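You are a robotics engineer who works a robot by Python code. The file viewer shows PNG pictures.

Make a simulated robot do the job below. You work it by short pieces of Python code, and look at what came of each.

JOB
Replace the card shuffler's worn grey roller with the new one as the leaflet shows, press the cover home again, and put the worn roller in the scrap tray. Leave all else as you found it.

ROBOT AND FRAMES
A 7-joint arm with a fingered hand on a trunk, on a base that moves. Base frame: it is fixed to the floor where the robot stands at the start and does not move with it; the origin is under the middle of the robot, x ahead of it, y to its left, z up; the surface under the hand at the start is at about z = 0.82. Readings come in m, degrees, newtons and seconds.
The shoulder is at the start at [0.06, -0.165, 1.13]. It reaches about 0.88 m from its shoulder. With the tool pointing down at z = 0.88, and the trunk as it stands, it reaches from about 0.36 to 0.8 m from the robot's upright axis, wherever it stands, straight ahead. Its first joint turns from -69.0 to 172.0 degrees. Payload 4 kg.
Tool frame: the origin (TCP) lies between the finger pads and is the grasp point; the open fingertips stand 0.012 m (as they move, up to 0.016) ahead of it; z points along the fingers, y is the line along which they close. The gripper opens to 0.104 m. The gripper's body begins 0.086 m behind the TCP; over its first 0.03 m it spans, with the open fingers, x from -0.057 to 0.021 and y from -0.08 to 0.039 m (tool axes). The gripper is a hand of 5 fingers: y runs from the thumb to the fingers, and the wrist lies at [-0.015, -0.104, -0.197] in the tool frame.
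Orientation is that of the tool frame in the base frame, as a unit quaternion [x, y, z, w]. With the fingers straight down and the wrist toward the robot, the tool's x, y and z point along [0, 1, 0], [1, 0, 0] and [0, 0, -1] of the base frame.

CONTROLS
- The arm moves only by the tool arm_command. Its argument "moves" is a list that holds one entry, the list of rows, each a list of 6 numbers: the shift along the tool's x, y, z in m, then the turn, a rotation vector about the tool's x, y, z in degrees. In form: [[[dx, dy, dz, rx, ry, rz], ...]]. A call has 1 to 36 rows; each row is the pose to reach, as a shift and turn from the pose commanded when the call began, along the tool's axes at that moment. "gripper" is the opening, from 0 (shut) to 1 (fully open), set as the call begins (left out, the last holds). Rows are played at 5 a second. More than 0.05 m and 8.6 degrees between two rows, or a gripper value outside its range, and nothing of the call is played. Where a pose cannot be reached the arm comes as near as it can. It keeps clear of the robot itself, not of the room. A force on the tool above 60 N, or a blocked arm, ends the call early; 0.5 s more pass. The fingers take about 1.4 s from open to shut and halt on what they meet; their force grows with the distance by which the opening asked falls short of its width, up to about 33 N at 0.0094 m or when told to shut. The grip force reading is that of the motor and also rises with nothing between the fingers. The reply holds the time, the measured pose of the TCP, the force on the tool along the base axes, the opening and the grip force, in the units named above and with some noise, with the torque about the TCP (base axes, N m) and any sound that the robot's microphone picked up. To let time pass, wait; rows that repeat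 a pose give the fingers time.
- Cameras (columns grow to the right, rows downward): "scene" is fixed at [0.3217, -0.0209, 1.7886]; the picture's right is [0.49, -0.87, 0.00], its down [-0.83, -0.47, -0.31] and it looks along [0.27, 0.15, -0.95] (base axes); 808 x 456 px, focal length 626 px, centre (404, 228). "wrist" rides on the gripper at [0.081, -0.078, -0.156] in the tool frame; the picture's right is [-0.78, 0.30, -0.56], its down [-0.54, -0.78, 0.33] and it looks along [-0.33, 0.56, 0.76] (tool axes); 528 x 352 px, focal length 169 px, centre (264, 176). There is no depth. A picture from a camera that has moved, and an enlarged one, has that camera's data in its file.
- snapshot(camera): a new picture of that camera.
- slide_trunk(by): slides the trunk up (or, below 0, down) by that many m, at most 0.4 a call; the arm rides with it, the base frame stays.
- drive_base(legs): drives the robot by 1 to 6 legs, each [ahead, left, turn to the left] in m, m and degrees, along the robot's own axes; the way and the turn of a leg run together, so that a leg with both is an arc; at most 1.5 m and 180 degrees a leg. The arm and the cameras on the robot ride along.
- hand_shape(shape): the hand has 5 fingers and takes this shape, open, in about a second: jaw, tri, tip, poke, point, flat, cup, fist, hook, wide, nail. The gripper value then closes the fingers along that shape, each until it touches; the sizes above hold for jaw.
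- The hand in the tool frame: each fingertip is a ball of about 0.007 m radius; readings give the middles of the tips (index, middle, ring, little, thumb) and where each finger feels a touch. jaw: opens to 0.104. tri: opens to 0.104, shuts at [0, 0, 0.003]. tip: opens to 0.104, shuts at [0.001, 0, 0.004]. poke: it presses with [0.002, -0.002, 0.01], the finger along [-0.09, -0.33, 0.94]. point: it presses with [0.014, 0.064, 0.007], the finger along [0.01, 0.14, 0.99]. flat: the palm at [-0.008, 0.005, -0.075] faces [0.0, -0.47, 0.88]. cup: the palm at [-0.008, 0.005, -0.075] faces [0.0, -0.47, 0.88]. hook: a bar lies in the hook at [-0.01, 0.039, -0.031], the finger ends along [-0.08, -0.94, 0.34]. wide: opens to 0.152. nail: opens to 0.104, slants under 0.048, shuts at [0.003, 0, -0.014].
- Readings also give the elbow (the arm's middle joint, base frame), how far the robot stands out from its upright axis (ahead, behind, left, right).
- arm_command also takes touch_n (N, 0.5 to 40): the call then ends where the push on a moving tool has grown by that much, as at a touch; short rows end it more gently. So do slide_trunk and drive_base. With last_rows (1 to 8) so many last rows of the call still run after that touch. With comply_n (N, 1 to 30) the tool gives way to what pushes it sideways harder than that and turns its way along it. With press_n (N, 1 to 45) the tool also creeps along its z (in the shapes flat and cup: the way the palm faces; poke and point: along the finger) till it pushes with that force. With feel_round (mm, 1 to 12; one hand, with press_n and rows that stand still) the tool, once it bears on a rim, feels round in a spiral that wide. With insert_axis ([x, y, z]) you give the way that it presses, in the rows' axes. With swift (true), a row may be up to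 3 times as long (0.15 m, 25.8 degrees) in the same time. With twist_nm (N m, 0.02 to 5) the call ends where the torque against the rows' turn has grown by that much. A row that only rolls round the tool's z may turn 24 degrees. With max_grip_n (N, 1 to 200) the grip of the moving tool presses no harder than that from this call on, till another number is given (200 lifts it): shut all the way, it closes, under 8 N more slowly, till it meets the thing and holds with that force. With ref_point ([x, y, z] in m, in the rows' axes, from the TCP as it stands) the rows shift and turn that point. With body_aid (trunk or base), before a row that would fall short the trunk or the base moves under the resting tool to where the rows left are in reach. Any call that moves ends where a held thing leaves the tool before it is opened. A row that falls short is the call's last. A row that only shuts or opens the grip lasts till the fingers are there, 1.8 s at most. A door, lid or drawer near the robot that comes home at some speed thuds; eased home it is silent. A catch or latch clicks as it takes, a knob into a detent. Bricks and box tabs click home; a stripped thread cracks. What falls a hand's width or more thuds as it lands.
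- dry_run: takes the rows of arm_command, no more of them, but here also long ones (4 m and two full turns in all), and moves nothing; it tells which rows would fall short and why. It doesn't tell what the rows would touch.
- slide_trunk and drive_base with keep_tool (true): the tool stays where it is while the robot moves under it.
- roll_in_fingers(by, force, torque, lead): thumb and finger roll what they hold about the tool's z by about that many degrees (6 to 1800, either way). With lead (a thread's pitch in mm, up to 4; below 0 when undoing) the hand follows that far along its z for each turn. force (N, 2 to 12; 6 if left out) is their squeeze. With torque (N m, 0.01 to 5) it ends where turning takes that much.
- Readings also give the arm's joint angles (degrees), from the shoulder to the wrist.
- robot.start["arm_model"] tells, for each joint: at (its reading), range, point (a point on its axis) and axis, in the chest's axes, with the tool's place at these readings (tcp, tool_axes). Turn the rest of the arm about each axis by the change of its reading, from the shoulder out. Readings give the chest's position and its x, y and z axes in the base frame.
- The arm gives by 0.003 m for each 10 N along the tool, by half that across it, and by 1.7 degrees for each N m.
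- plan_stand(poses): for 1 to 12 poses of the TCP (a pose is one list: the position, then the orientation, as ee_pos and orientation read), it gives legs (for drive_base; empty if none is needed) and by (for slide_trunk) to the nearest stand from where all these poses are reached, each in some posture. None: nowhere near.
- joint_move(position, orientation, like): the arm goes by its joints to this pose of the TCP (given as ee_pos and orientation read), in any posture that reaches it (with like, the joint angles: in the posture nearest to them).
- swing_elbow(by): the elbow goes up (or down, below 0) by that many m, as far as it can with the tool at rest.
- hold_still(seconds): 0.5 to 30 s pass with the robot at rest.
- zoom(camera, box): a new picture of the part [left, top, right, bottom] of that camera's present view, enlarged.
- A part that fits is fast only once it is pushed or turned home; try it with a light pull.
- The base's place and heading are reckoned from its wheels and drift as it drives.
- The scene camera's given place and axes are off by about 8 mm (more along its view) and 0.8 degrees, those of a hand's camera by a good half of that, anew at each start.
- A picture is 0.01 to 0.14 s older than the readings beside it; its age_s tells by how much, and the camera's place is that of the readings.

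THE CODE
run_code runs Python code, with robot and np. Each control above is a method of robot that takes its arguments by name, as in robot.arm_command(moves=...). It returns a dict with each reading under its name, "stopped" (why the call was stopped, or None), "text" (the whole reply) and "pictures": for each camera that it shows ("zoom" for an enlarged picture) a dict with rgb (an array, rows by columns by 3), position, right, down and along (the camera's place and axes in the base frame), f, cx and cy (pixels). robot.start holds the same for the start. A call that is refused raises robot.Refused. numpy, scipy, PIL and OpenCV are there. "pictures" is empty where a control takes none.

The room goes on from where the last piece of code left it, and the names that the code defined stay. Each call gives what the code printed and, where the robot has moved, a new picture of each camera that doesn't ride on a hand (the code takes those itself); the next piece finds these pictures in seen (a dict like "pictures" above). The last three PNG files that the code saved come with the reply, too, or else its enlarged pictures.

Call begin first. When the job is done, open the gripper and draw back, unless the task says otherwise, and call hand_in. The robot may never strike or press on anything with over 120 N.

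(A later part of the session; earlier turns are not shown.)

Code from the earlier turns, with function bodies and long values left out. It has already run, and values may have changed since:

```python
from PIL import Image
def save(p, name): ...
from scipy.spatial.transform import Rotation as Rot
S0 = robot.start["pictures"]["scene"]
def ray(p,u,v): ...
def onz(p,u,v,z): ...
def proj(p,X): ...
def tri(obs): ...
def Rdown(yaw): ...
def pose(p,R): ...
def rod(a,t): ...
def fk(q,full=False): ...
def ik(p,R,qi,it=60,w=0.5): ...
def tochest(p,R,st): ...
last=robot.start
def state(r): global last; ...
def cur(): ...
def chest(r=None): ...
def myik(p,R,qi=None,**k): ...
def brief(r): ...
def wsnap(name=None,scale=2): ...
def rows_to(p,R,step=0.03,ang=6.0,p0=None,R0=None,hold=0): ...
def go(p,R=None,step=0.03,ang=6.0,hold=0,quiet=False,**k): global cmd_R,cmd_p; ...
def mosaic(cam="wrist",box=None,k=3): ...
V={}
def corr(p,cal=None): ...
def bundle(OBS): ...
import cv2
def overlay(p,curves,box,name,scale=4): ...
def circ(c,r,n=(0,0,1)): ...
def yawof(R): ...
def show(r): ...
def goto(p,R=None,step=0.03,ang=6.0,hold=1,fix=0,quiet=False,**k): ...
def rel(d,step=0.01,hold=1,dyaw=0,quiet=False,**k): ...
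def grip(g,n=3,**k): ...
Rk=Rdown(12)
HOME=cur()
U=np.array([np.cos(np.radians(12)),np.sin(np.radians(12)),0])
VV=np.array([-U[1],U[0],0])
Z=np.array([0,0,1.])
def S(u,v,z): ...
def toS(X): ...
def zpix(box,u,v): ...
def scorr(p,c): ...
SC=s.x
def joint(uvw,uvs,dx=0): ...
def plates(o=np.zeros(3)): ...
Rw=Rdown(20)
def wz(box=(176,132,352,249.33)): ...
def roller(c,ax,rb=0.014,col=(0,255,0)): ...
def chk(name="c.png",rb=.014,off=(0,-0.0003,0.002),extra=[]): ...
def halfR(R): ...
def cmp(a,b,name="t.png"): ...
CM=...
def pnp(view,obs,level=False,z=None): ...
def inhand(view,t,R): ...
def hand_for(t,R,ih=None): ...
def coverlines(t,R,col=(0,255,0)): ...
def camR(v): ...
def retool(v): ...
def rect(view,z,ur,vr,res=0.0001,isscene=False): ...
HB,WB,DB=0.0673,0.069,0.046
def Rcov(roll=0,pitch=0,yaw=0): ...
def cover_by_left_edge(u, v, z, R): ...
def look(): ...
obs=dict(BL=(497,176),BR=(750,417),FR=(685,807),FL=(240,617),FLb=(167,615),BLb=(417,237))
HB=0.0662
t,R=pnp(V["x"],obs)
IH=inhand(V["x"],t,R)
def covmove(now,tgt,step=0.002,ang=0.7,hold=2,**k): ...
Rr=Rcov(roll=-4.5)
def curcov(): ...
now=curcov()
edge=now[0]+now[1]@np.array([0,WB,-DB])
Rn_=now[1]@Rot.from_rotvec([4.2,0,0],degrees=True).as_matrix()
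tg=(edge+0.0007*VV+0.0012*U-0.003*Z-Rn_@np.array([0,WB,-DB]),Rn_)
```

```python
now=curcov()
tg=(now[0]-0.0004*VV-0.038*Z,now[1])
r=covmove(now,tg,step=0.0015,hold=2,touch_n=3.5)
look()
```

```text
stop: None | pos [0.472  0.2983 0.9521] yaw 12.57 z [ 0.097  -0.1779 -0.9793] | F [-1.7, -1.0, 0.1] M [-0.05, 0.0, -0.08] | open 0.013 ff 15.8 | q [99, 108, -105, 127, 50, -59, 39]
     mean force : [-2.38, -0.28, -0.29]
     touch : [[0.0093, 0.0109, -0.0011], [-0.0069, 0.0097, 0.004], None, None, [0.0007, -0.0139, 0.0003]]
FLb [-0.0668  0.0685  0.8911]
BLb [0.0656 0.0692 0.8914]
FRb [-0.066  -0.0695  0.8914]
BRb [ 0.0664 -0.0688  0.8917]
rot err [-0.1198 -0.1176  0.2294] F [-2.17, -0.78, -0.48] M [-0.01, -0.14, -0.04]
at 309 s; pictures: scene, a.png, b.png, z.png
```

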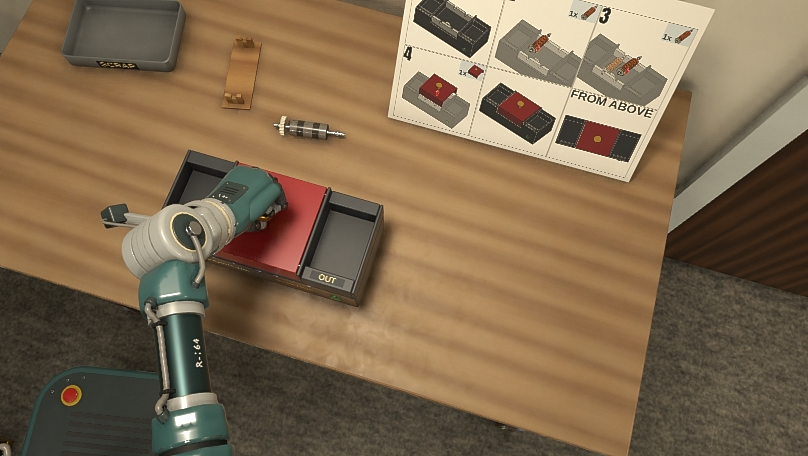

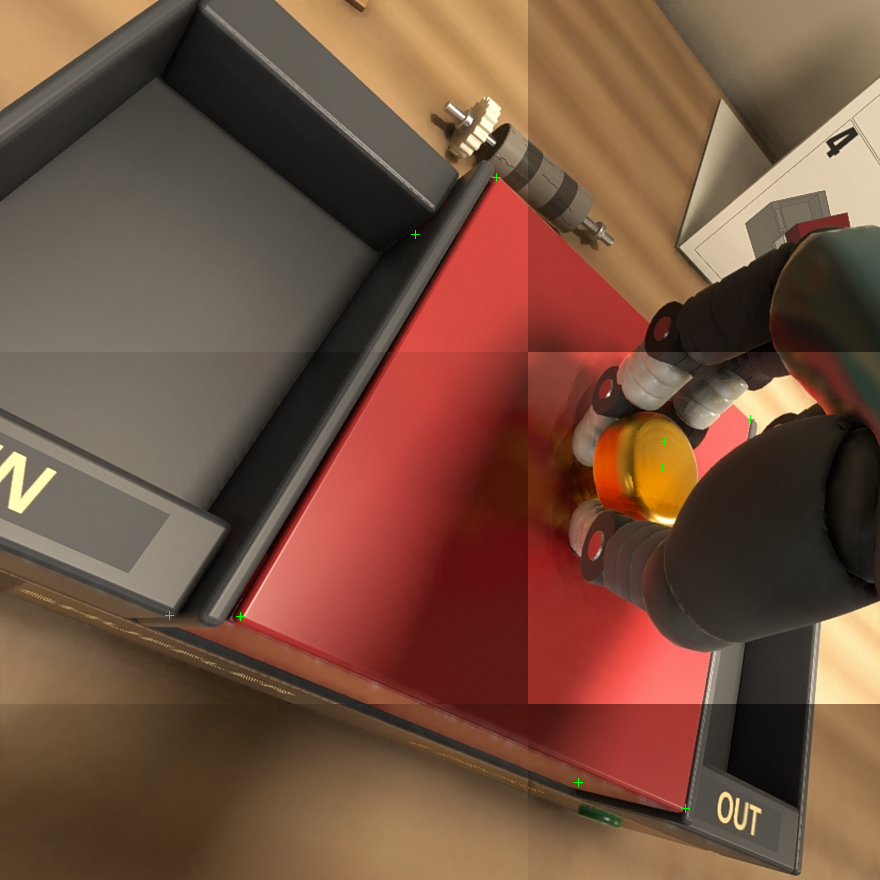

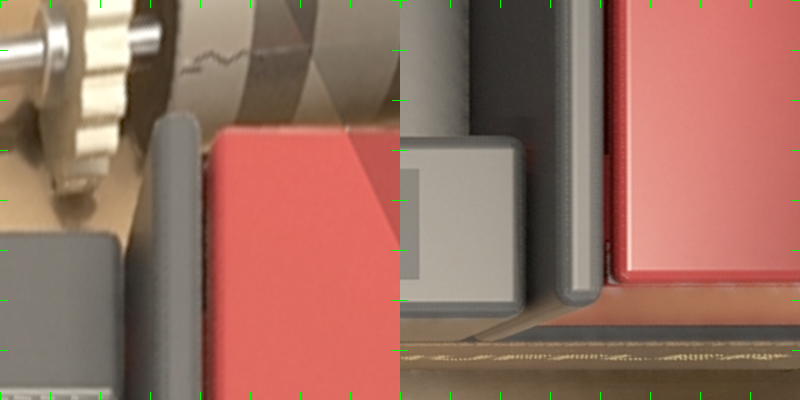

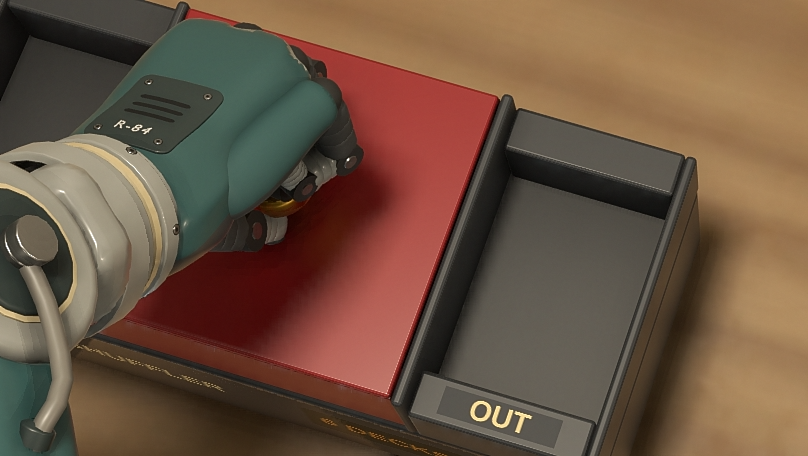

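```python
for i in range(10):
    p,R=cur(); d=R.T@np.array([-0.0002 if i<3 else 0,0,-0.0015])
    r=state(robot.arm_command(moves=[[list(map(float,np.r_[d,0,0,0]))]*3])); show(r)
    if r["stopped"] or "heard" in r or r["mean force"][2]>22: break
```

```text
stop: None | pos [0.4733 0.299  0.9509] yaw 12.50 z [ 0.0995 -0.1775 -0.9791] | F [-2.8, -1.1, 0.8] M [-0.03, -0.1, -0.09] | open 0.0129 ff 15.7 | q [99, 108, -105, 128, 50, -59, 39]
     mean force : [-2.95, -0.82, 1.01]
     touch : [[0.0089, 0.0099, -0.0016], [-0.0058, 0.0076, 0.0063], None, None, [-0.0003, -0.0158, -0.0016]]
stop: None | pos [0.4732 0.299  0.9509] yaw 12.35 z [ 0.1008 -0.1789 -0.9787] | F [-1.8, -2.4, 5.6] M [-0.03, -0.07, -0.05] | open 0.0129 ff 15.9 | q [99, 108, -105, 128, 49, -59, 39]
     mean force : [-2.86, -2.94, 5.16]
     touch : [[0.0095, 0.0109, 0.0], [-0.0064, 0.0068, 0.0073], None, None, [0.001, -0.0149, -0.0002]]
stop: None | pos [0.4736 0.2987 0.9507] yaw 12.46 z [ 0.1053 -0.1799 -0.978 ] | F [-0.7, -2.6, 6.2] M [0.03, -0.15, -0.05] | open 0.0139 ff 16.3 | q [99, 108, -106, 128, 49, -59, 40]
     mean force : [-0.31, -3.25, 6.24]
     touch : [[0.0109, 0.0095, 0.0028], [-0.0056, 0.0064, 0.0084], None, None, [0.0008, -0.0149, 0.0002]]
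stop: None | pos [0.4737 0.2988 0.9506] yaw 12.37 z [ 0.1051 -0.1798 -0.9781] | F [-2.2, -3.6, 11.0] M [-0.02, -0.06, -0.05] | open 0.014 ff 15.5 | q [98, 108, -106, 127, 49, -58, 40]
     mean force : [-2.45, -3.93, 10.25]
     touch : [[0.0112, 0.0084, 0.0041], [-0.0048, 0.0064, 0.0075], None, None, [0.0007, -0.0154, 0.0003]]
stop: None | pos [0.4735 0.2992 0.9505] yaw 12.48 z [ 0.1081 -0.1795 -0.9778] | F [0.1, -2.6, 11.5] M [0.02, -0.02, -0.09] | open 0.0144 ff 16.1 | q [98, 108, -106, 127, 49, -58, 40]
     mean force : [-1.55, -3.7, 12.82]
     touch : [[0.0111, 0.008, 0.005], [-0.0064, 0.0073, 0.0045], None, None, [0.0012, -0.0153, 0.0004]]
stop: None | pos [0.4735 0.2993 0.9504] yaw 12.54 z [ 0.1064 -0.1754 -0.9787] | F [-3.0, -1.9, 17.0] M [0.08, 0.07, -0.1] | open 0.0145 ff 15.9 | q [98, 108, -106, 127, 49, -58, 40]
     mean force : [-3.17, -2.28, 14.98]
     touch : [[0.011, 0.008, 0.0055], [-0.007, 0.0076, 0.0037], None, None, [0.001, -0.016, 0.0018]]
stop: None | pos [0.4732 0.2986 0.9497] yaw 12.54 z [ 0.1064 -0.1754 -0.9787] | F [-5.9, -2.3, 18.8] M [0.01, 0.0, 0.02] | open 0.0145 ff 15.7 | q [98, 108, -106, 127, 49, -58, 40]
     mean force : [-4.17, -2.67, 19.05]
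     touch : [[0.0092, 0.0086, 0.0046], [-0.0075, 0.0064, 0.0065], None, None, [0.0003, -0.0143, 0.0012]]
stop: None | pos [0.473  0.2987 0.9497] yaw 12.55 z [ 0.1092 -0.1751 -0.9785] | F [-4.0, -3.5, 21.1] M [0.07, 0.0, -0.02] | open 0.0144 ff 15.6 | q [98, 108, -106, 127, 49, -58, 40]
     mean force : [-4.61, -2.79, 20.88]
     touch : [[0.0101, 0.0094, 0.0038], [-0.0072, 0.0069, 0.0055], None, None, [0.0008, -0.0151, 0.0008]]
stop: None | pos [0.4729 0.2987 0.9497] yaw 12.57 z [ 0.1119 -0.1747 -0.9782] | F [-4.7, -3.5, 24.7] M [0.08, 0.0, -0.04] | open 0.0144 ff 15.7 | q [98, 108, -106, 127, 49, -58, 40]
     mean force : [-4.51, -3.36, 24.58]
     touch : [[0.0101, 0.0096, 0.005], [-0.0073, 0.0076, 0.0063], None, None, [0.0001, -0.0153, 0.0021]]
at 315 s; pictures: scene
```

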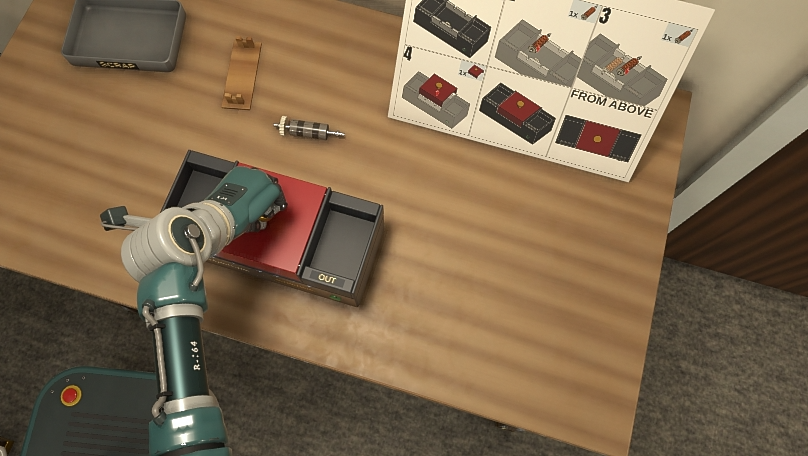

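```python
print(r["text"])
p,R=cur(); d=R.T@np.array([-0.001,-0.0005,0.009])
r=state(robot.arm_command(moves=[[list(map(float,np.r_[d*k/3,0,0,0])) for k in (1,2,3,3,3)]])); show(r)
for i in range(8):
    p,R=cur(); d=R.T@np.array([0,0,0.0012])
    r=state(robot.arm_command(moves=[[list(map(float,np.r_[d,0,0,0]))]*3])); show(r)
    if r["stopped"] or "heard" in r or r["mean force"][2]<-4.0 or cur()[0][2]>0.9565: break
look()
```

```text
clock: 315.4
ee_pos: [0.4729, 0.2987, 0.9497]
orientation: [0.625, 0.774, -0.033, 0.099]
wrist_force: [-4.7, -3.5, 24.7]
mean force: [-4.51, -3.36, 24.58]
moment: [0.08, 0.0, -0.04]
opening: 0.0144
finger_force: 15.7
shape: tri
fingertips: [[0.0086, 0.008, 0.0035], [-0.0104, 0.0086, 0.0019], [-0.0245, -0.0039, -0.0648], [-0.0369, -0.0053, -0.071], [-0.0008, -0.0144, 0.0008]]
touch: [[0.0101, 0.0096, 0.005], [-0.0073, 0.0076, 0.0063], -, -, [0.0001, -0.0153, 0.0021]]
joint angles: [98.2, 107.9, -105.7, 127.2, 48.7, -57.7, 39.8]
elbow: [0.1118, 0.0921, 1.1685]
joints allow a turn about the tool's z of: [120.0, -210.0]
trunk travel left (down, up): [-0.677, 0.233]
robot x, y, heading: [-0.0688, 0.5544, 24.3]
stands out: [0.438, 0.24, 0.24, 0.562]
chest position: [-0.0729, 0.5493, 1.1852]
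chest axes: [[0.9111, 0.4122, 0.0027], [-0.4122, 0.9111, 0.0017], [-0.0017, -0.0027, 1.0]]
stop: None | pos [0.4728 0.2985 0.9498] yaw 12.81 z [ 0.1111 -0.1761 -0.9781] | F [-1.6, -0.9, 6.0] M [0.08, -0.21, 0.06] | open 0.014 ff 15.7 | q [98, 108, -105, 128, 49, -58, 40]
     mean force : [-2.49, -0.47, 5.89]
     touch : [[0.0097, 0.0084, 0.0034], [-0.0075, 0.0063, 0.0064], None, None, [-0.0009, -0.0144, -0.003]]
stop: None | pos [0.4726 0.2992 0.9497] yaw 12.48 z [ 0.1091 -0.1753 -0.9785] | F [-0.7, -0.9, 3.4] M [0.05, -0.23, 0.08] | open 0.0139 ff 16.1 | q [98, 108, -105, 128, 49, -58, 40]
     mean force : [-1.52, -1.72, 3.5]
     touch : [[0.0093, 0.0104, 0.003], [-0.007, 0.0069, 0.0053], None, None, [-0.001, -0.0138, -0.0039]]
stop: None | pos [0.4726 0.2992 0.9498] yaw 12.63 z [ 0.1066 -0.1754 -0.9787] | F [-0.9, -1.2, 2.8] M [0.06, -0.15, 0.07] | open 0.0139 ff 16.2 | q [98, 108, -105, 128, 49, -58, 40]
     mean force : [-1.77, -0.56, 2.16]
     touch : [[0.0101, 0.0096, 0.0024], [-0.007, 0.0074, 0.006], None, None, [-0.0005, -0.0138, -0.0042]]
stop: None | pos [0.4726 0.2992 0.9498] yaw 12.63 z [ 0.1066 -0.1754 -0.9787] | F [-2.1, -0.6, 0.9] M [0.1, -0.2, 0.07] | open 0.0136 ff 15.4 | q [98, 108, -105, 128, 49, -58, 39]
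     mean force : [-1.77, -0.58, 0.65]
     touch : [[0.0097, 0.01, 0.0032], [-0.0062, 0.0068, 0.0058], None, None, [-0.0015, -0.0138, -0.006]]
stop: None | pos [0.4724 0.2992 0.9499] yaw 12.60 z [ 0.1023 -0.1745 -0.9793] | F [-0.6, -1.4, -4.2] M [0.06, -0.21, 0.05] | open 0.0131 ff 15.8 | q [98, 108, -105, 128, 49, -58, 40]
     mean force : [-0.64, -1.41, -3.4]
     touch : [[0.0095, 0.0103, 0.0025], [-0.0079, 0.0074, 0.0059], None, None, [-0.0017, -0.0131, -0.0076]]
stop: None | pos [0.4725 0.2991 0.9499] yaw 12.67 z [ 0.1023 -0.1743 -0.9794] | F [-2.0, -1.2, -5.1] M [0.07, -0.17, 0.05] | open 0.0131 ff 16.2 | q [98, 108, -105, 128, 49, -58, 39]
     mean force : [-1.71, -0.95, -4.8]
     touch : [[0.0092, 0.0107, 0.0018], [-0.0065, 0.0067, 0.0064], None, None, [-0.0012, -0.0121, -0.0069]]
FLb [-0.0662  0.0688  0.8913]
BLb [0.0662 0.07   0.8922]
FRb [-0.0649 -0.0692  0.8916]
BRb [ 0.0675 -0.068   0.8925]
rot err [-0.1136 -0.392   0.4376] F [-2.12, -0.23, -5.38] M [0.05, -0.17, 0.07]
at 321 s; pictures: scene, a.png, b.png, z.png
```

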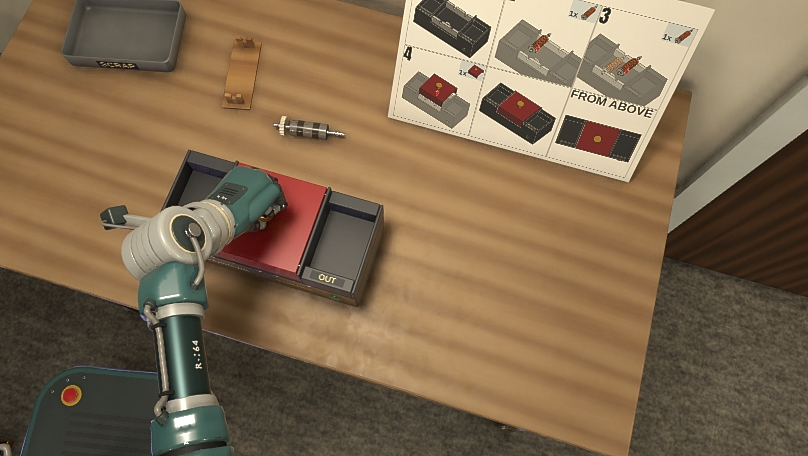

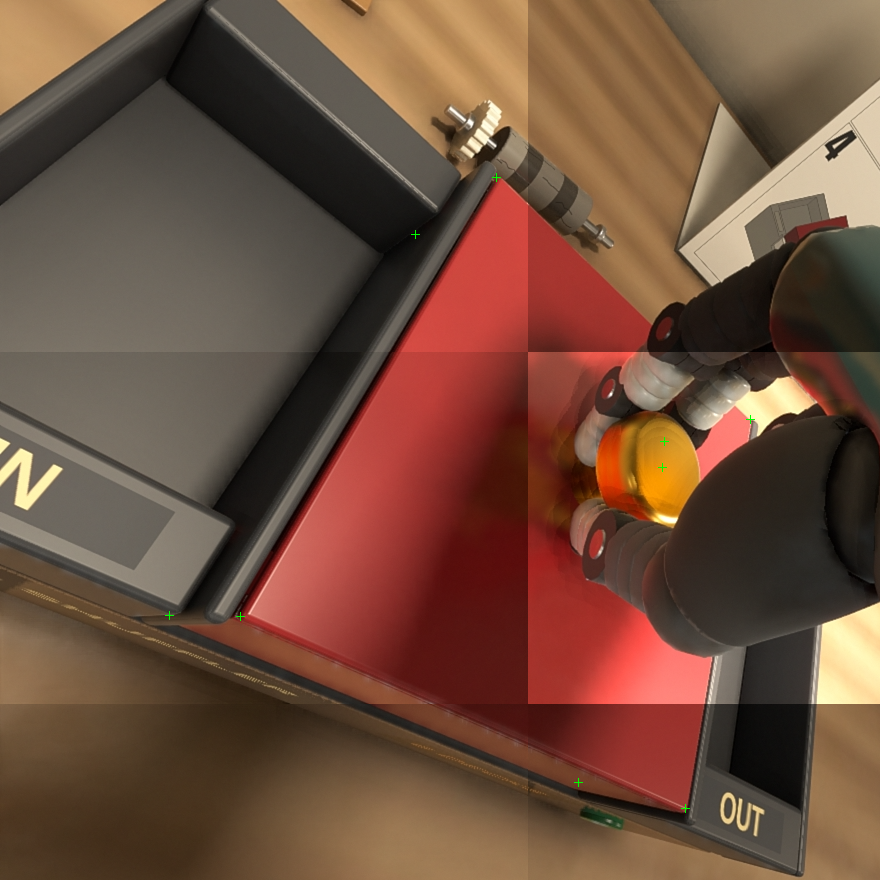

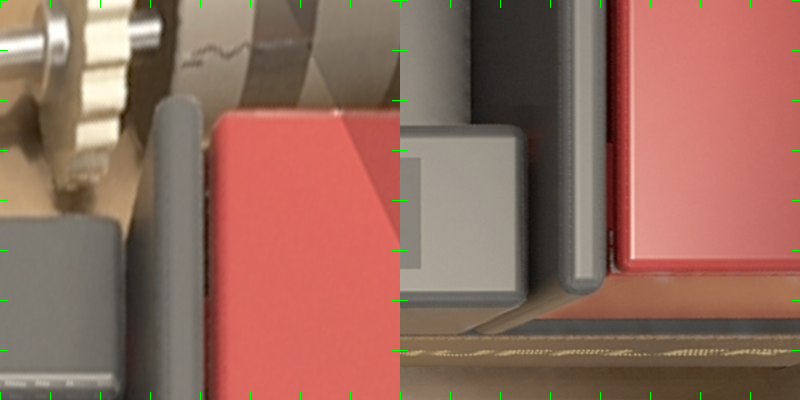

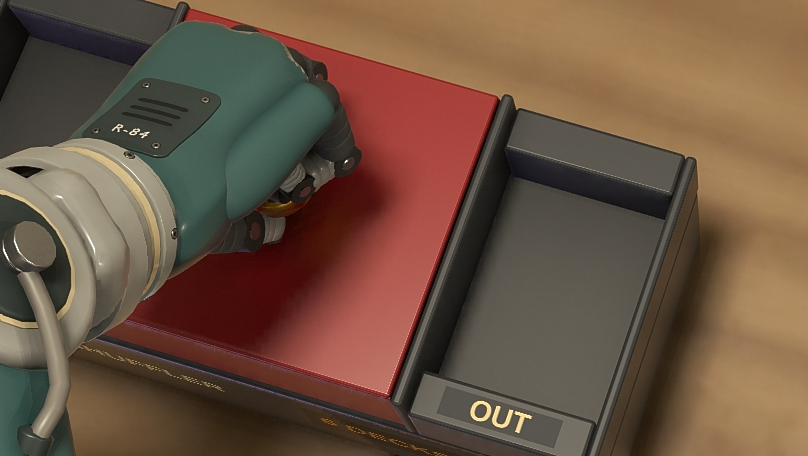

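```python
p,R=cur(); d=R.T@np.array([0,0,-0.002])
r=state(robot.arm_command(moves=[[list(map(float,np.r_[d,0,0,0]))]*3])); show(r)
r=grip(0.25,n=3); r=grip(0.6,n=5)
r=rel([0,0,0.05],step=0.008,touch_n=4)
r=goto([0.4748,0.2997,1.0],Rk,gripper=0.0,hold=6,max_grip_n=8); print(r["fingertips"])
r=goto([0.4748,0.2997,0.974],Rk,step=0.003,touch_n=3)
for i in range(10):
    r=state(robot.arm_command(moves=[[[0,0,0.002,0,0,0]]*3])); show(r)
    if r["stopped"] or "heard" in r or r["mean force"][2]>26: break
print(r["fingertips"])
r=rel([0,0,0.045],step=0.006,hold=2)
```

```text
stop: None | pos [0.4725 0.2991 0.9499] yaw 12.78 z [ 0.1056 -0.1768 -0.9786] | F [-2.3, -0.4, -3.0] M [0.05, -0.1, 0.05] | open 0.0131 ff 15.7 | q [98, 108, -105, 128, 49, -58, 39]
     mean force : [-2.91, -0.36, -3.5]
     touch : [[0.0088, 0.0095, 0.0019], [-0.0068, 0.0072, 0.0062], None, None, [-0.0009, -0.0128, -0.0058]]
stop: None | pos [0.4737 0.3001 0.9543] yaw 12.67 z [ 0.1013 -0.1786 -0.9787] | F [2.2, 0.3, 5.3] M [0.0, 0.09, -0.01] | open 0.0266 ff 0.1 | q [98, 108, -104, 128, 50, -59, 39]
     mean force : [-0.35, 0.32, 1.15]
     touch : [None, None, None, None, [0.0031, -0.0259, 0.0117]]
   tips [[0.0081, 0.0196, 0.0037], [-0.0092, 0.0198, 0.0046], [-0.0249, -0.0067, -0.0556], [-0.037, -0.0078, -0.0633], [0.0007, -0.023, 0.0028]]
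stop: None | pos [0.4731 0.2996 0.9534] yaw 12.65 z [ 0.0985 -0.1789 -0.9789] | F [-0.1, -0.5, 0.3] M [0.05, 0.0, 0.01] | open 0.0615 ff 0.0 | q [98, 108, -104, 128, 50, -59, 39]
     mean force : [-0.15, 0.19, -0.05]
   tips [[0.0087, 0.038, 0.0038], [-0.0091, 0.0381, 0.0043], [-0.0249, -0.0067, -0.0556], [-0.036, -0.0091, -0.0623], [0.0004, -0.0391, 0.0026]]
stop: None | pos [0.4726 0.299  0.9993] yaw 12.65 z [ 0.0985 -0.1789 -0.9789] | F [-0.5, 0.0, 0.9] M [0.02, 0.0, 0.03] | open 0.0615 ff 0.1 | q [99, 108, -96, 128, 58, -66, 34]
stop: None | pos [0.4758 0.3003 1.0014] yaw 12.09 z [ 0.0056  0.0006 -1.    ] | F [0.4, -0.3, -0.3] M [-0.02, -0.01, 0.02] | open 0.0068 ff 0.1 | q [104, 109, -98, 122, 72, -63, 28]
     mean force : [0.06, -0.04, -0.02]
[[0.0095, 0.0059, 0.0053], [-0.0094, 0.0092, 0.0046], [-0.0249, -0.0067, -0.0556], [-0.036, -0.0091, -0.0623], [0.0003, -0.0146, 0.003]]
stop: stopped in row 10: the force on the tool changed by as much as was asked; the commanded pose now lies on the row's line, as far along as the tool got | pos [0.4738 0.299  0.9807] yaw 12.02 z [-0.001  -0.0044 -1.    ] | F [-0.5, -0.4, 2.7] M [-0.01, -0.02, -0.01] | open 0.0 ff 8.1 | q [102, 109, -100, 122, 70, -60, 29]
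     stopped in row 10 : the force on the tool changed by as much as was asked; the commanded pose now lies on the row's line, as far along as the tool got
stop: None | pos [0.4734 0.2991 0.9806] yaw 12.02 z [-0.001  -0.0044 -1.    ] | F [0.5, 0.4, 3.6] M [0.04, 0.0, 0.01] | open 0.0 ff 7.5 | q [102, 109, -100, 122, 70, -60, 30]
     mean force : [1.07, -0.34, 3.52]
stop: None | pos [0.4736 0.2991 0.9806] yaw 12.02 z [ 0.0003 -0.0028 -1.    ] | F [-0.6, -0.8, 7.4] M [0.04, 0.06, 0.01] | open 0.0 ff 7.8 | q [102, 109, -100, 122, 70, -60, 29]
     mean force : [-0.2, -1.1, 7.1]
     touch : [None, None, None, None, [0.0014, -0.0033, 0.0076]]
stop: None | pos [0.4736 0.2992 0.9805] yaw 12.02 z [ 0.0028  0.0003 -1.    ] | F [-1.0, -2.3, 13.3] M [0.04, 0.08, 0.01] | open 0.0 ff 7.4 | q [102, 109, -100, 121, 70, -59, 29]
     mean force : [-2.25, -1.52, 12.56]
     touch : [None, None, None, None, [0.0022, -0.0048, 0.0073]]
stop: None | pos [0.4735 0.2992 0.9805] yaw 11.86 z [ 0.0044 -0.001  -1.    ] | F [-1.1, -1.5, 16.4] M [0.02, 0.12, 0.0] | open 0.0 ff 8.0 | q [101, 109, -100, 121, 70, -59, 29]
     mean force : [-2.1, -2.0, 16.43]
     touch : [None, None, None, None, [0.0024, -0.0062, 0.0087]]
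stop: None | pos [0.4735 0.2992 0.9805] yaw 11.86 z [ 0.0056  0.0006 -1.    ] | F [-2.5, -0.6, 19.1] M [0.01, 0.12, 0.02] | open 0.0 ff 8.3 | q [101, 109, -100, 121, 70, -59, 29]
     mean force : [-2.05, -2.45, 18.92]
     touch : [None, None, None, None, [0.0021, -0.0059, 0.0095]]
stop: None | pos [0.4736 0.2991 0.9804] yaw 11.86 z [ 0.0056  0.0006 -1.    ] | F [-4.0, -1.8, 22.9] M [0.02, 0.18, 0.03] | open 0.0 ff 7.5 | q [101, 109, -100, 121, 70, -58, 29]
     mean force : [-3.75, -0.53, 22.4]
     touch : [None, None, None, None, [0.0026, -0.0069, 0.0088]]
stop: None | pos [0.4735 0.2992 0.9804] yaw 11.93 z [ 0.0056  0.0006 -1.    ] | F [-4.1, -2.8, 27.0] M [0.03, 0.19, 0.0] | open 0.0 ff 7.8 | q [101, 109, -101, 121, 70, -58, 29]
     mean force : [-4.12, -1.55, 27.35]
     touch : [[0.0051, 0.0022, 0.0077], None, None, None, [0.0023, -0.0064, 0.009]]
[[0.0081, 0.0016, 0.0041], [-0.0089, 0.0019, 0.0036], [-0.0259, -0.0047, -0.066], [-0.0369, -0.0045, -0.0702], [0.0003, -0.0053, 0.0021]]
stop: None | pos [0.4744 0.2982 1.0096] yaw 11.93 z [-0.0028 -0.0003 -1.    ] | F [0.1, -0.3, 1.0] M [0.02, 0.02, 0.01] | open 0.0 ff 7.9 | q [102, 108, -95, 121, 73, -65, 28]
     mean force : [0.07, -0.23, -0.08]
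at 340 s; pictures: scene
```

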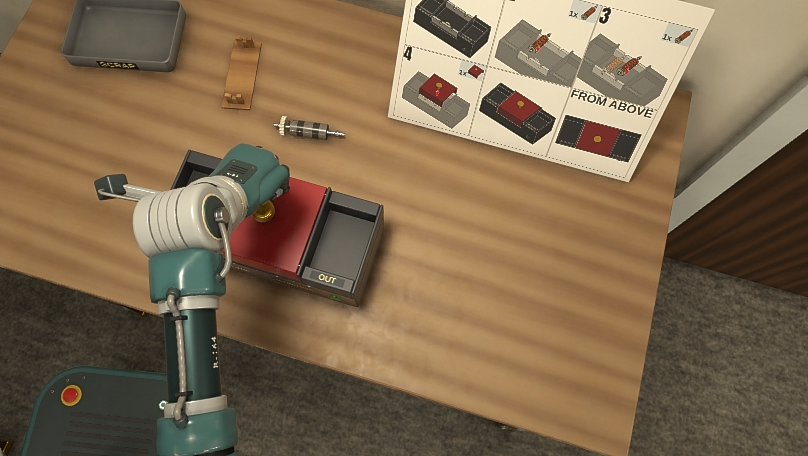

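```python
r=goto([0.47,0.24,1.04],Rk,gripper=0.55)
r=goto(V["e"]["tcp"],V["e"]["R"],hold=3,fix=1)
r=state(robot.hold_still(seconds=0.5))
V["e2"]=mosaic(box=[0,44,396,308],k=4)
def crop(v,X,h=70,s=4):
    uv=proj(corr(v),X); M=np.array([[s,0,-s*(uv[0]-h)],[0,s,-s*(uv[1]-h)]],np.float32)
    return cv2.warpAffine(np.ascontiguousarray(v["rgb"]),M,(2*h*s,2*h*s),flags=cv2.INTER_CUBIC)
Xs=[S(-0.067,0.069,0.935),S(-0.067,0.069,0.895),S(-0.067,-0.069,0.915),S(0.067,0.069,0.937),S(0.067,-0.069,0.937)]
Image.fromarray(np.vstack([np.hstack([crop(v,X,45,4) for X in Xs[:2]]+[crop(v,Xs[2],60,3)]+[crop(v,X,30,6) for X in Xs[3:]]) for v in (V["e"],V["e2"])])).save("a.png")
z2=robot.zoom(camera="scene",box=[140,130,410,320])["pictures"]["zoom"]; save(z2,"z.png")
import os; print(sorted(os.listdir("."))[:15])
```

```text
stop: None | pos [0.4707 0.241  1.041 ] yaw 12.02 z [-0.0028 -0.0003 -1.    ] | F [-0.4, -0.4, -0.1] M [0.03, 0.02, 0.03] | open 0.0562 ff 0.1 | q [104, 113, -89, 115, 81, -69, 15]
stop: None | pos [0.4577 0.1597 1.003 ] yaw 13.00 z [ 0.3291  0.0782 -0.9411] | F [-0.4, -0.1, 0.8] M [0.02, 0.04, 0.0] | open 0.0562 ff 0.1 | q [112, 132, -102, 112, 88, -44, -12]
     mean force : [-0.27, 0.11, 0.19]
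['.link', '.mark', '.new', '.shown', 'a.png', 'b.png', 'c.png', 'd.png', 'e.png', 'f.png', 'fc.png', 'g.png', 'gc.png', 'hc.png', 'n2.png']
at 345 s; pictures: scene, a.png, z.png
```

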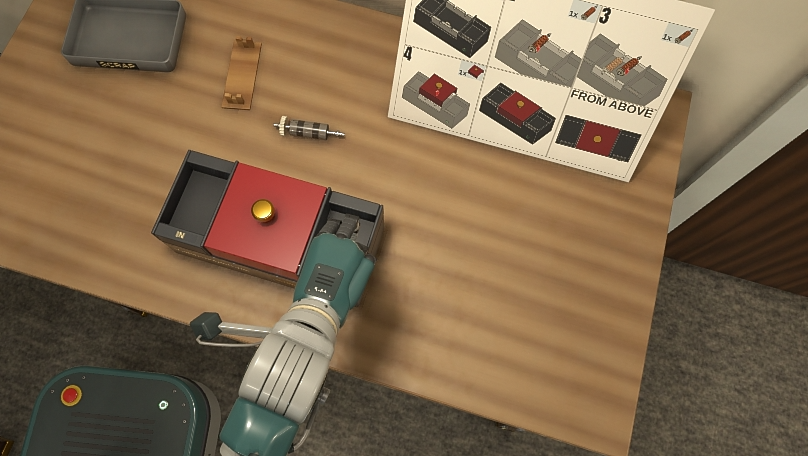

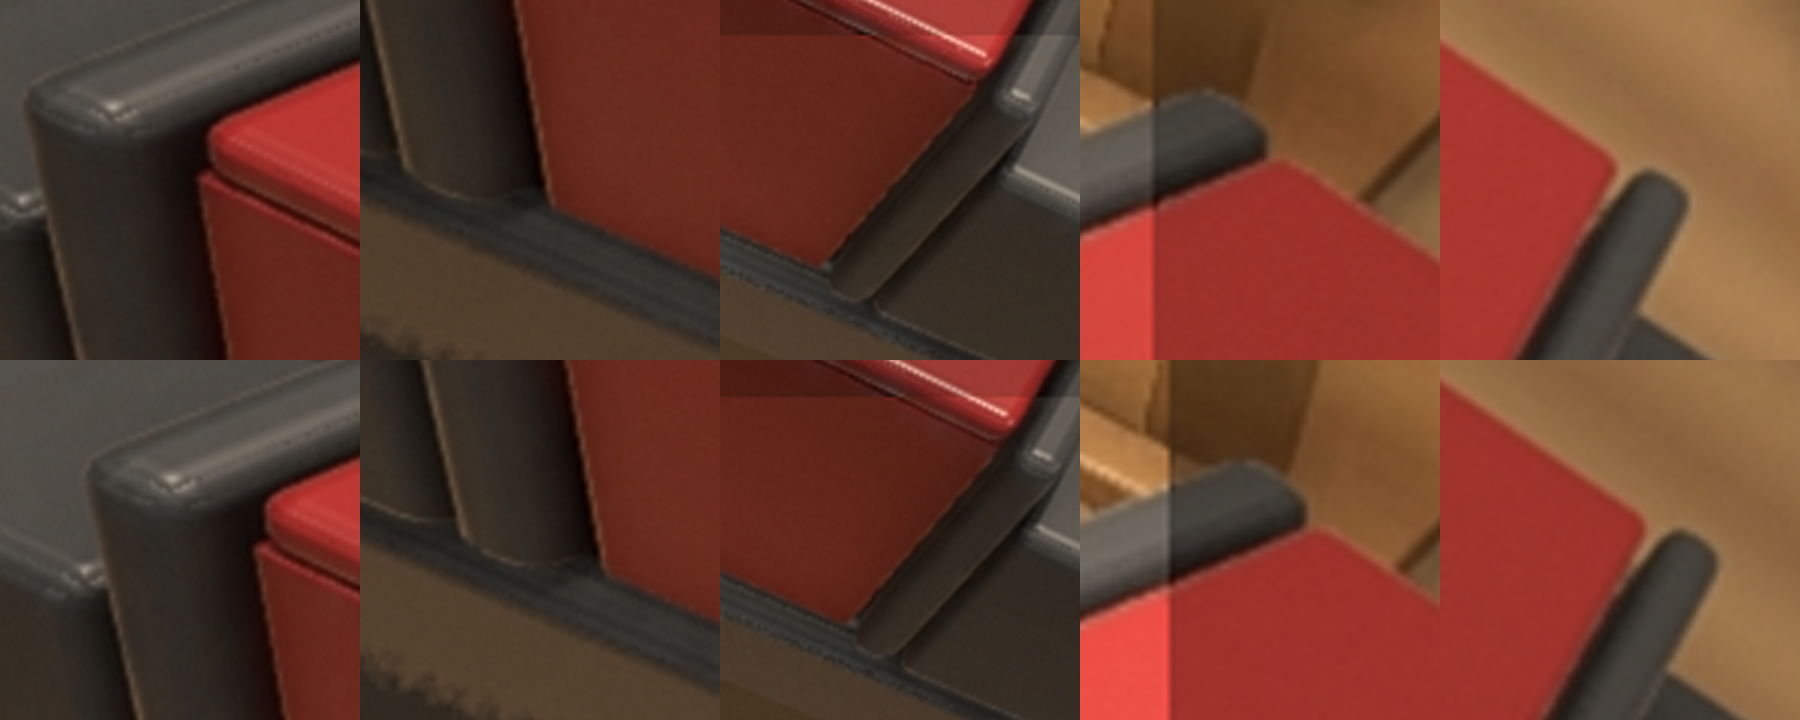

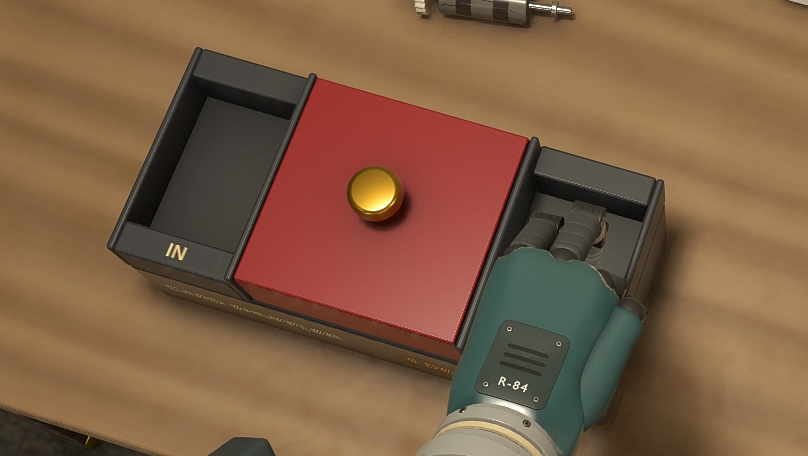

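```python
r=goto([0.47,0.24,1.04],Rk)
r=goto(HOME[0]+[0,0,0.03],Rk,hold=2)
r=goto(HOME[0],halfR(Rk),step=0.005,touch_n=3,hold=3,gripper=0.45)
for i in range(2):
    p,R=cur(); e=HOME[0]-p
    if np.linalg.norm(e)<0.0008: break
    r=goto(p+0.6*e,halfR(Rk),hold=3)
r=grip(0.0,n=7,max_grip_n=16)
z0=cur()[0][2]
for i in range(7):
    r=state(robot.arm_command(moves=[[[0,0,-0.001,0,0,0]]*3])); show(r)
    if r["stopped"] or "heard" in r or r["mean force"][2]<-4.3 or cur()[0][2]>z0+0.004: break
npull=i+1
V["k5"]=mosaic(box=[132,88,396,352],k=4); save(V["k5"],"a.png")
r=state(robot.arm_command(moves=[[[0,0,0.001*npull,0,0,0]]*3])); show(r)
```

```text
stop: None | pos [0.4704 0.2396 1.0398] yaw 11.77 z [ 0.0013  0.0016 -1.    ] | F [-0.2, 0.7, -0.2] M [0.04, 0.0, 0.0] | open 0.0562 ff 0.0 | q [104, 113, -89, 115, 81, -68, 15]
stop: None | pos [0.4748 0.3013 0.9934] yaw 11.77 z [ 0.0028  0.0003 -1.    ] | F [0.2, 0.1, 1.2] M [0.01, 0.01, 0.03] | open 0.0562 ff 0.0 | q [99, 109, -96, 122, 71, -61, 30]
     mean force : [-0.13, 0.11, -0.11]
stop: None | pos [0.4744 0.2978 0.9654] yaw 12.34 z [-0.0016  0.0013 -1.    ] | F [0.0, 0.2, -0.2] M [0.01, 0.01, 0.03] | open 0.0465 ff 0.1 | q [95, 109, -96, 121, 70, -56, 30]
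     mean force : [0.21, -0.24, 0.0]
stop: None | pos [0.4745 0.2985 0.9646] yaw 12.34 z [ 0.0013  0.0016 -1.    ] | F [0.8, 0.4, 0.6] M [-0.01, -0.01, 0.01] | open 0.0465 ff 0.0 | q [95, 109, -96, 121, 70, -56, 30]
     mean force : [0.46, -0.11, 0.06]
stop: None | pos [0.475  0.2986 0.965 ] yaw 11.77 z [-0.0003  0.0028 -1.    ] | F [-0.3, 0.3, 0.0] M [-0.01, -0.01, 0.02] | open 0.0465 ff 0.2 | q [95, 109, -96, 121, 70, -56, 31]
     mean force : [0.14, -0.24, -0.09]
stop: None | pos [0.4757 0.3005 0.9647] yaw 11.77 z [-0.0003  0.0028 -1.    ] | F [1.1, -0.2, 0.4] M [0.03, -0.02, 0.05] | open 0.0232 ff 11.4 | q [95, 109, -96, 121, 70, -56, 31]
     mean force : [0.19, 0.24, 0.23]
     touch : [[0.0064, 0.0125, 0.0057], [-0.0079, 0.0131, 0.0049], None, None, [-0.0003, -0.0161, 0.0035]]
   tips [[0.0097, 0.0159, 0.0043], [-0.0091, 0.0166, 0.0044], [-0.025, -0.0063, -0.0641], [-0.0369, -0.0063, -0.0695], [-0.0006, -0.0221, 0.0029]]
stop: None | pos [0.4754 0.3007 0.9649] yaw 11.77 z [-0.0003  0.0028 -1.    ] | F [0.9, 0.3, -0.1] M [0.03, -0.02, 0.01] | open 0.0227 ff 11.5 | q [95, 109, -96, 122, 70, -56, 31]
     mean force : [1.9, -0.36, -0.7]
     touch : [[0.0049, 0.0115, 0.0047], [-0.0068, 0.013, 0.0045], None, None, [-0.0007, -0.0165, 0.004]]
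stop: None | pos [0.4755 0.2996 0.9657] yaw 11.77 z [-0.0003  0.0028 -1.    ] | F [1.2, 0.8, -4.4] M [0.0, -0.03, -0.02] | open 0.0218 ff 15.8 | q [95, 109, -96, 122, 70, -57, 31]
     mean force : [1.07, 0.33, -2.68]
     touch : [[0.0065, 0.0126, 0.0047], [-0.0067, 0.0131, 0.0049], None, None, [-0.0001, -0.0154, 0.0038]]
stop: None | pos [0.4754 0.2996 0.9659] yaw 11.77 z [-0.0003  0.0028 -1.    ] | F [1.1, 0.6, -7.0] M [-0.03, -0.06, -0.04] | open 0.0216 ff 15.7 | q [95, 109, -96, 122, 70, -57, 31]
     mean force : [1.21, 0.3, -5.06]
     touch : [[0.0076, 0.0118, 0.0053], [-0.0074, 0.0132, 0.0048], None, None, [-0.0001, -0.0167, 0.0051]]
stop: None | pos [0.4755 0.2994 0.9654] yaw 11.77 z [-0.0003  0.0028 -1.    ] | F [1.0, 0.3, 0.3] M [-0.03, 0.03, -0.02] | open 0.0226 ff 11.3 | q [95, 109, -96, 121, 70, -56, 31]
     mean force : [1.01, 0.37, 0.0]
     touch : [[0.0069, 0.0119, 0.0055], [-0.0074, 0.0142, 0.0052], None, None, [-0.0005, -0.0163, 0.0037]]
at 358 s; pictures: scene, a.png
```

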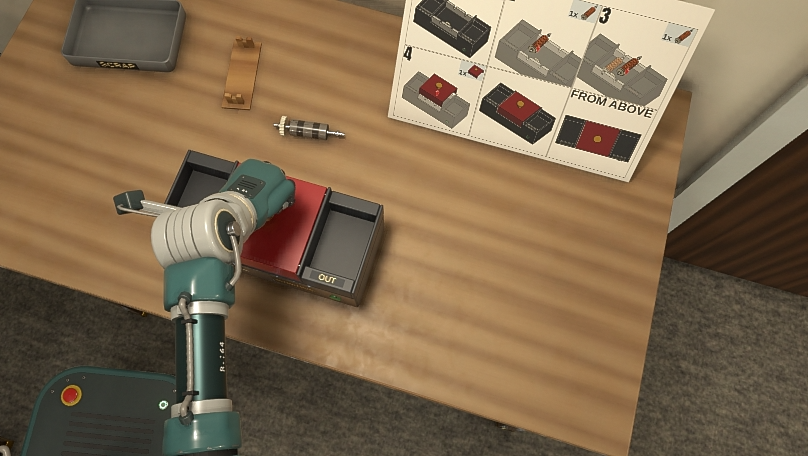

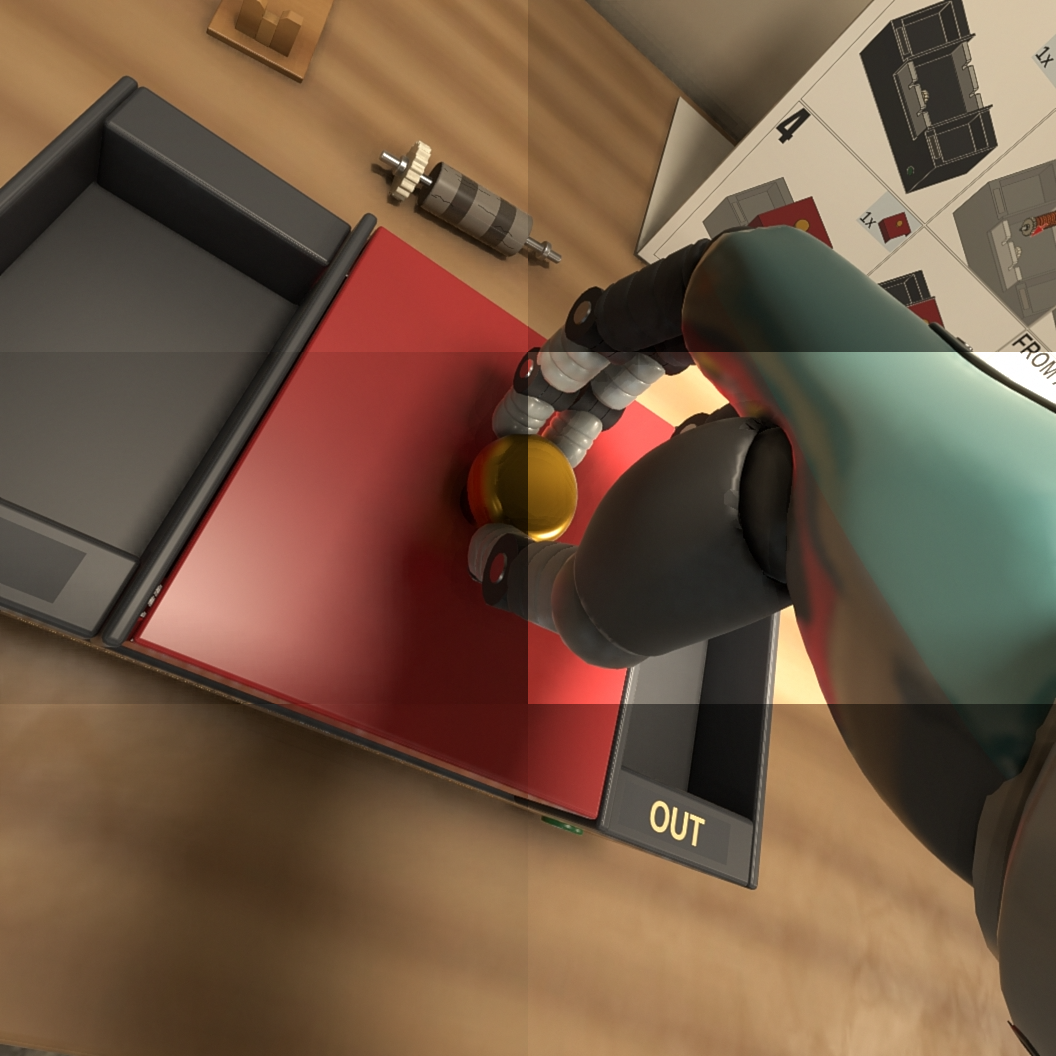

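```python
r=grip(0.55,n=5)
r=rel([0,0,0.06],step=0.012)
r=goto([0.6615,0.3603,1.02],Rw,gripper=0.5)
r=goto([0.6615,0.3603,0.875],Rw,step=0.015,hold=2,touch_n=5)
r=goto([0.6615,0.3603,0.8385],halfR(Rw),step=0.005,hold=3,touch_n=3)
h=chk(rb=.0132)
# tray position
for nm,uv in dict(nl=(62,52),nr=(177,61),fr=(186,4)).items(): print(nm,onz(scorr(S0,SC),*uv,0.86))
for nm,uv in dict(nl=(806,128),fl=(862,0),fr=(1090,130),nr=(1074,264)).items(): print(nm,onz(corr(V["p0"]),*uv,0.86))
print(tri([(corr(V["p0"]),1072,262),(corr(V["p1"]),640,186),(corr(V["r1"]),25,340)]))
```

```text
stop: None | pos [0.4737 0.3002 0.9645] yaw 11.77 z [-0.0003  0.0028 -1.    ] | F [0.6, 0.0, -0.1] M [0.04, -0.01, -0.02] | open 0.0572 ff 0.1 | q [95, 109, -96, 122, 70, -56, 31]
     mean force : [0.58, 0.02, 0.13]
   tips [[0.0087, 0.036, 0.0037], [-0.0091, 0.0359, 0.0042], [-0.0247, -0.0072, -0.0556], [-0.0362, -0.0082, -0.0622], [-0.0001, -0.0368, 0.0032]]
stop: None | pos [0.4746 0.2995 1.0258] yaw 11.77 z [-0.0003  0.0028 -1.    ] | F [0.0, 0.7, -0.7] M [0.0, -0.02, 0.01] | open 0.0572 ff 0.2 | q [96, 108, -86, 121, 77, -66, 28]
stop: None | pos [0.66   0.3598 1.0193] yaw 19.95 z [ 0.0038 -0.0051 -1.    ] | F [-1.3, 0.0, -0.6] M [-0.03, -0.01, -0.01] | open 0.052 ff 0.0 | q [91, 76, -85, 82, 82, -60, 12]
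stop: None | pos [0.663  0.3604 0.8757] yaw 20.11 z [-0.0034 -0.0049 -1.    ] | F [-0.3, 0.1, 0.0] M [0.01, 0.05, 0.01] | open 0.052 ff 0.1 | q [76, 74, -91, 79, 79, -39, 15]
     mean force : [-0.06, -0.21, 0.31]
stop: None | pos [0.6618 0.3616 0.8373] yaw 19.95 z [-0.0049  0.0034 -1.    ] | F [-0.5, 0.4, -0.9] M [-0.03, 0.02, 0.0] | open 0.052 ff 0.1 | q [72, 72, -91, 76, 80, -34, 15]
     mean force : [-0.35, -0.18, 0.21]
nl [0.5742 0.793  0.86  ]
nr [0.6537 0.6118 0.86  ]
fr [0.7561 0.6645 0.86  ]
nl [0.56   0.7978 0.86  ]
fl [0.6653 0.8424 0.86  ]
fr [0.7474 0.6815 0.86  ]
nr [0.6345 0.6293 0.86  ]
(array([0.6425, 0.6317, 0.8536]), [array([-0.6995, -3.1752]), array([-0.0646, -1.7903]), array([1.1035, 8.5954])])
at 373 s; pictures: scene, c.png
```

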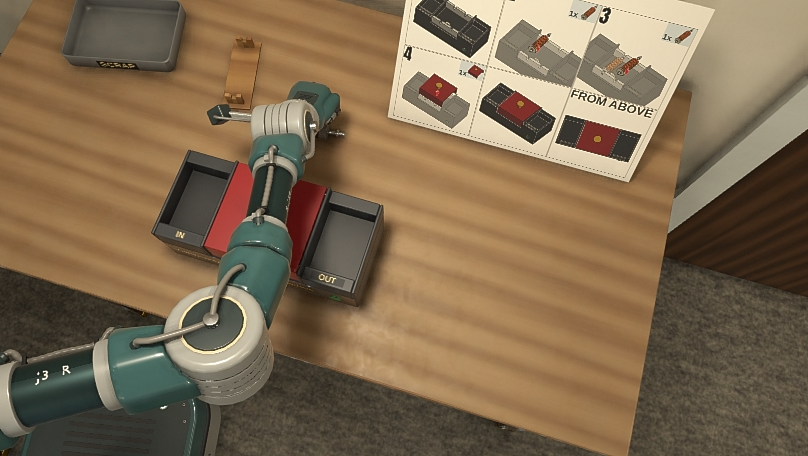

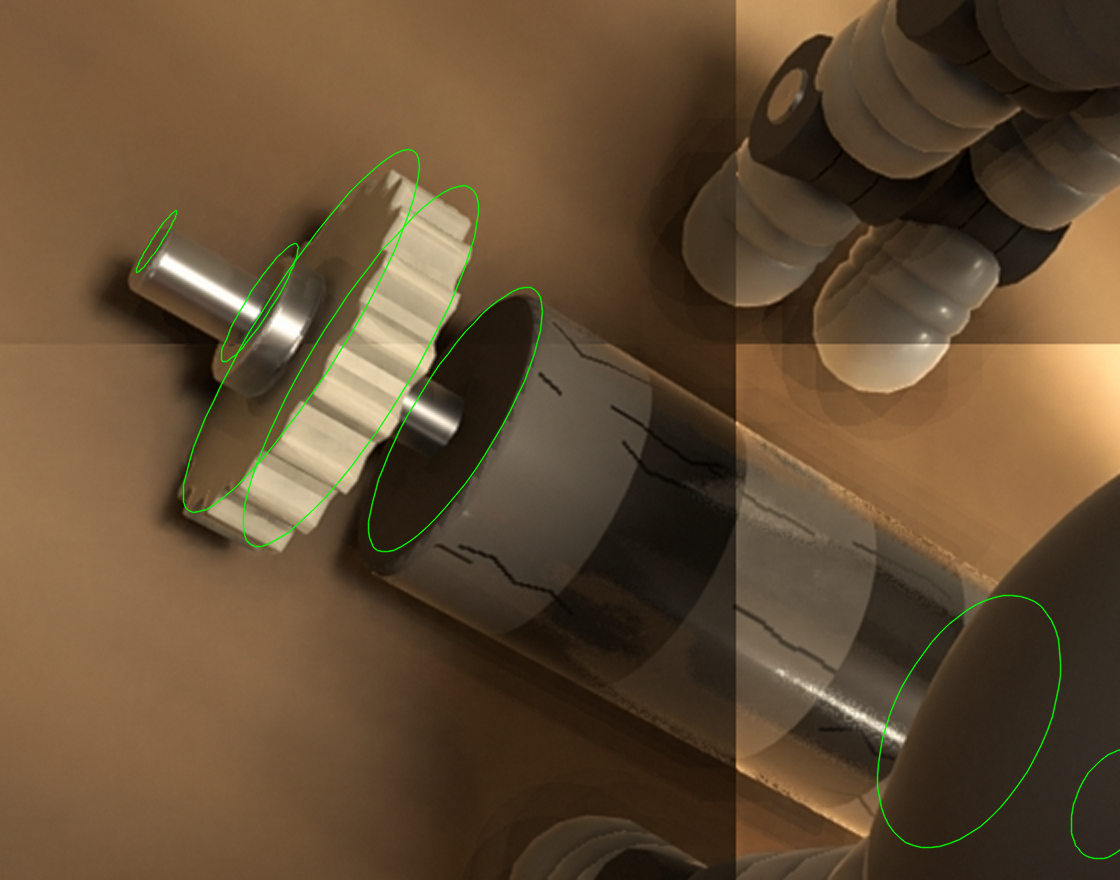

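```python
r=state(robot.arm_command(moves=[[[0,-0.0005,0.002,0,0,0]]*3],gripper=0.33,touch_n=3)); show(r)
r=grip(0.0,n=6,max_grip_n=14)
r=rel([0,0,0.02],step=0.004)
h=chk(rb=.0132)
TR=np.array([0.657,0.734,0.845]); Rt_=Rdown(24.6)
for z in (0.98,0.845): q,e,pts=myik([TR[0],TR[1],z],Rt_); print(np.round(q),e,pts[3])
if last.get("touch") and last["opening"]>0.012:
    p,R=cur(); r=goto([p[0],p[1],0.97],Rw,step=0.015)
    r=goto([TR[0],TR[1],0.97],Rt_,step=0.02)
    r=goto([TR[0],TR[1],0.90],Rt_,step=0.015,hold=2)
    V["s1"]=mosaic(box=[132,88,396,352],k=4); save(V["s1"],"a.png")
```

```text
stop: None | pos [0.6606 0.3619 0.8348] yaw 19.95 z [-0.0049  0.0034 -1.    ] | F [0.5, -0.2, 0.7] M [0.05, 0.0, 0.0] | open 0.0337 ff 0.1 | q [72, 72, -91, 76, 80, -34, 15]
     mean force : [-0.12, -0.02, 0.07]
stop: None | pos [0.6611 0.3617 0.8349] yaw 19.95 z [-0.0049  0.0034 -1.    ] | F [-1.0, -0.7, 0.1] M [-0.01, 0.02, 0.02] | open 0.0237 ff 14.6 | q [72, 72, -91, 76, 80, -34, 15]
     mean force : [0.05, 0.19, 0.02]
     touch : [[0.0078, 0.0136, 0.0041], [-0.0093, 0.0147, 0.0031], None, None, [-0.0002, -0.0149, 0.0032]]
   tips [[0.0075, 0.0179, 0.0042], [-0.009, 0.0185, 0.0037], [-0.0246, -0.0067, -0.0641], [-0.0362, -0.0062, -0.0695], [-0.0005, -0.0193, 0.0026]]
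stop: None | pos [0.6617 0.3614 0.854 ] yaw 19.95 z [-0.0049  0.0034 -1.    ] | F [1.0, -0.6, -0.8] M [-0.05, 0.03, 0.05] | open 0.0237 ff 14.1 | q [73, 73, -90, 78, 80, -37, 15]
     touch : [[0.0081, 0.0134, 0.0037], [-0.0089, 0.0138, 0.0029], None, None, [-0.0006, -0.0138, 0.0018]]
[ 87.  30. -85.  66.  63. -62.  41.] 1.3386911567812478e-16 [ 0.3607 -0.3162 -0.0137]
[ 75.  27. -89.  60.  56. -50.  45.] 2.5943749787032127e-16 [ 0.3587 -0.301  -0.0761]
stop: None | pos [0.6586 0.3619 0.9717] yaw 20.11 z [-0.0028 -0.0005 -1.    ] | F [-0.1, -1.2, -1.5] M [0.01, -0.02, 0.02] | open 0.0233 ff 14.1 | q [82, 76, -82, 83, 80, -54, 13]
     touch : [[0.0078, 0.0132, 0.0036], [-0.0091, 0.0137, 0.0033], None, None, [-0.0006, -0.0145, 0.0029]]
stop: None | pos [0.6577 0.7316 0.9689] yaw 24.75 z [ 0.0083  0.0018 -1.    ] | F [-0.4, 0.5, -1.3] M [0.04, 0.02, -0.02] | open 0.0233 ff 14.0 | q [86, 31, -87, 68, 62, -60, 43]
     touch : [[0.0077, 0.0133, 0.004], [-0.0089, 0.0139, 0.0016], None, None, [0.0007, -0.0127, 0.0027]]
stop: None | pos [0.6577 0.7351 0.899 ] yaw 24.65 z [-0.0038 -0.0023 -1.    ] | F [-0.5, -0.2, -0.3] M [0.01, -0.02, 0.02] | open 0.0232 ff 13.8 | q [80, 30, -88, 65, 58, -55, 44]
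     mean force : [0.16, -0.39, -0.89]
     touch : [[0.0077, 0.0124, 0.0042], [-0.0091, 0.0132, 0.0025], None, None, [-0.0003, -0.0136, 0.0034]]
at 386 s; pictures: scene, c.png, a.png
```

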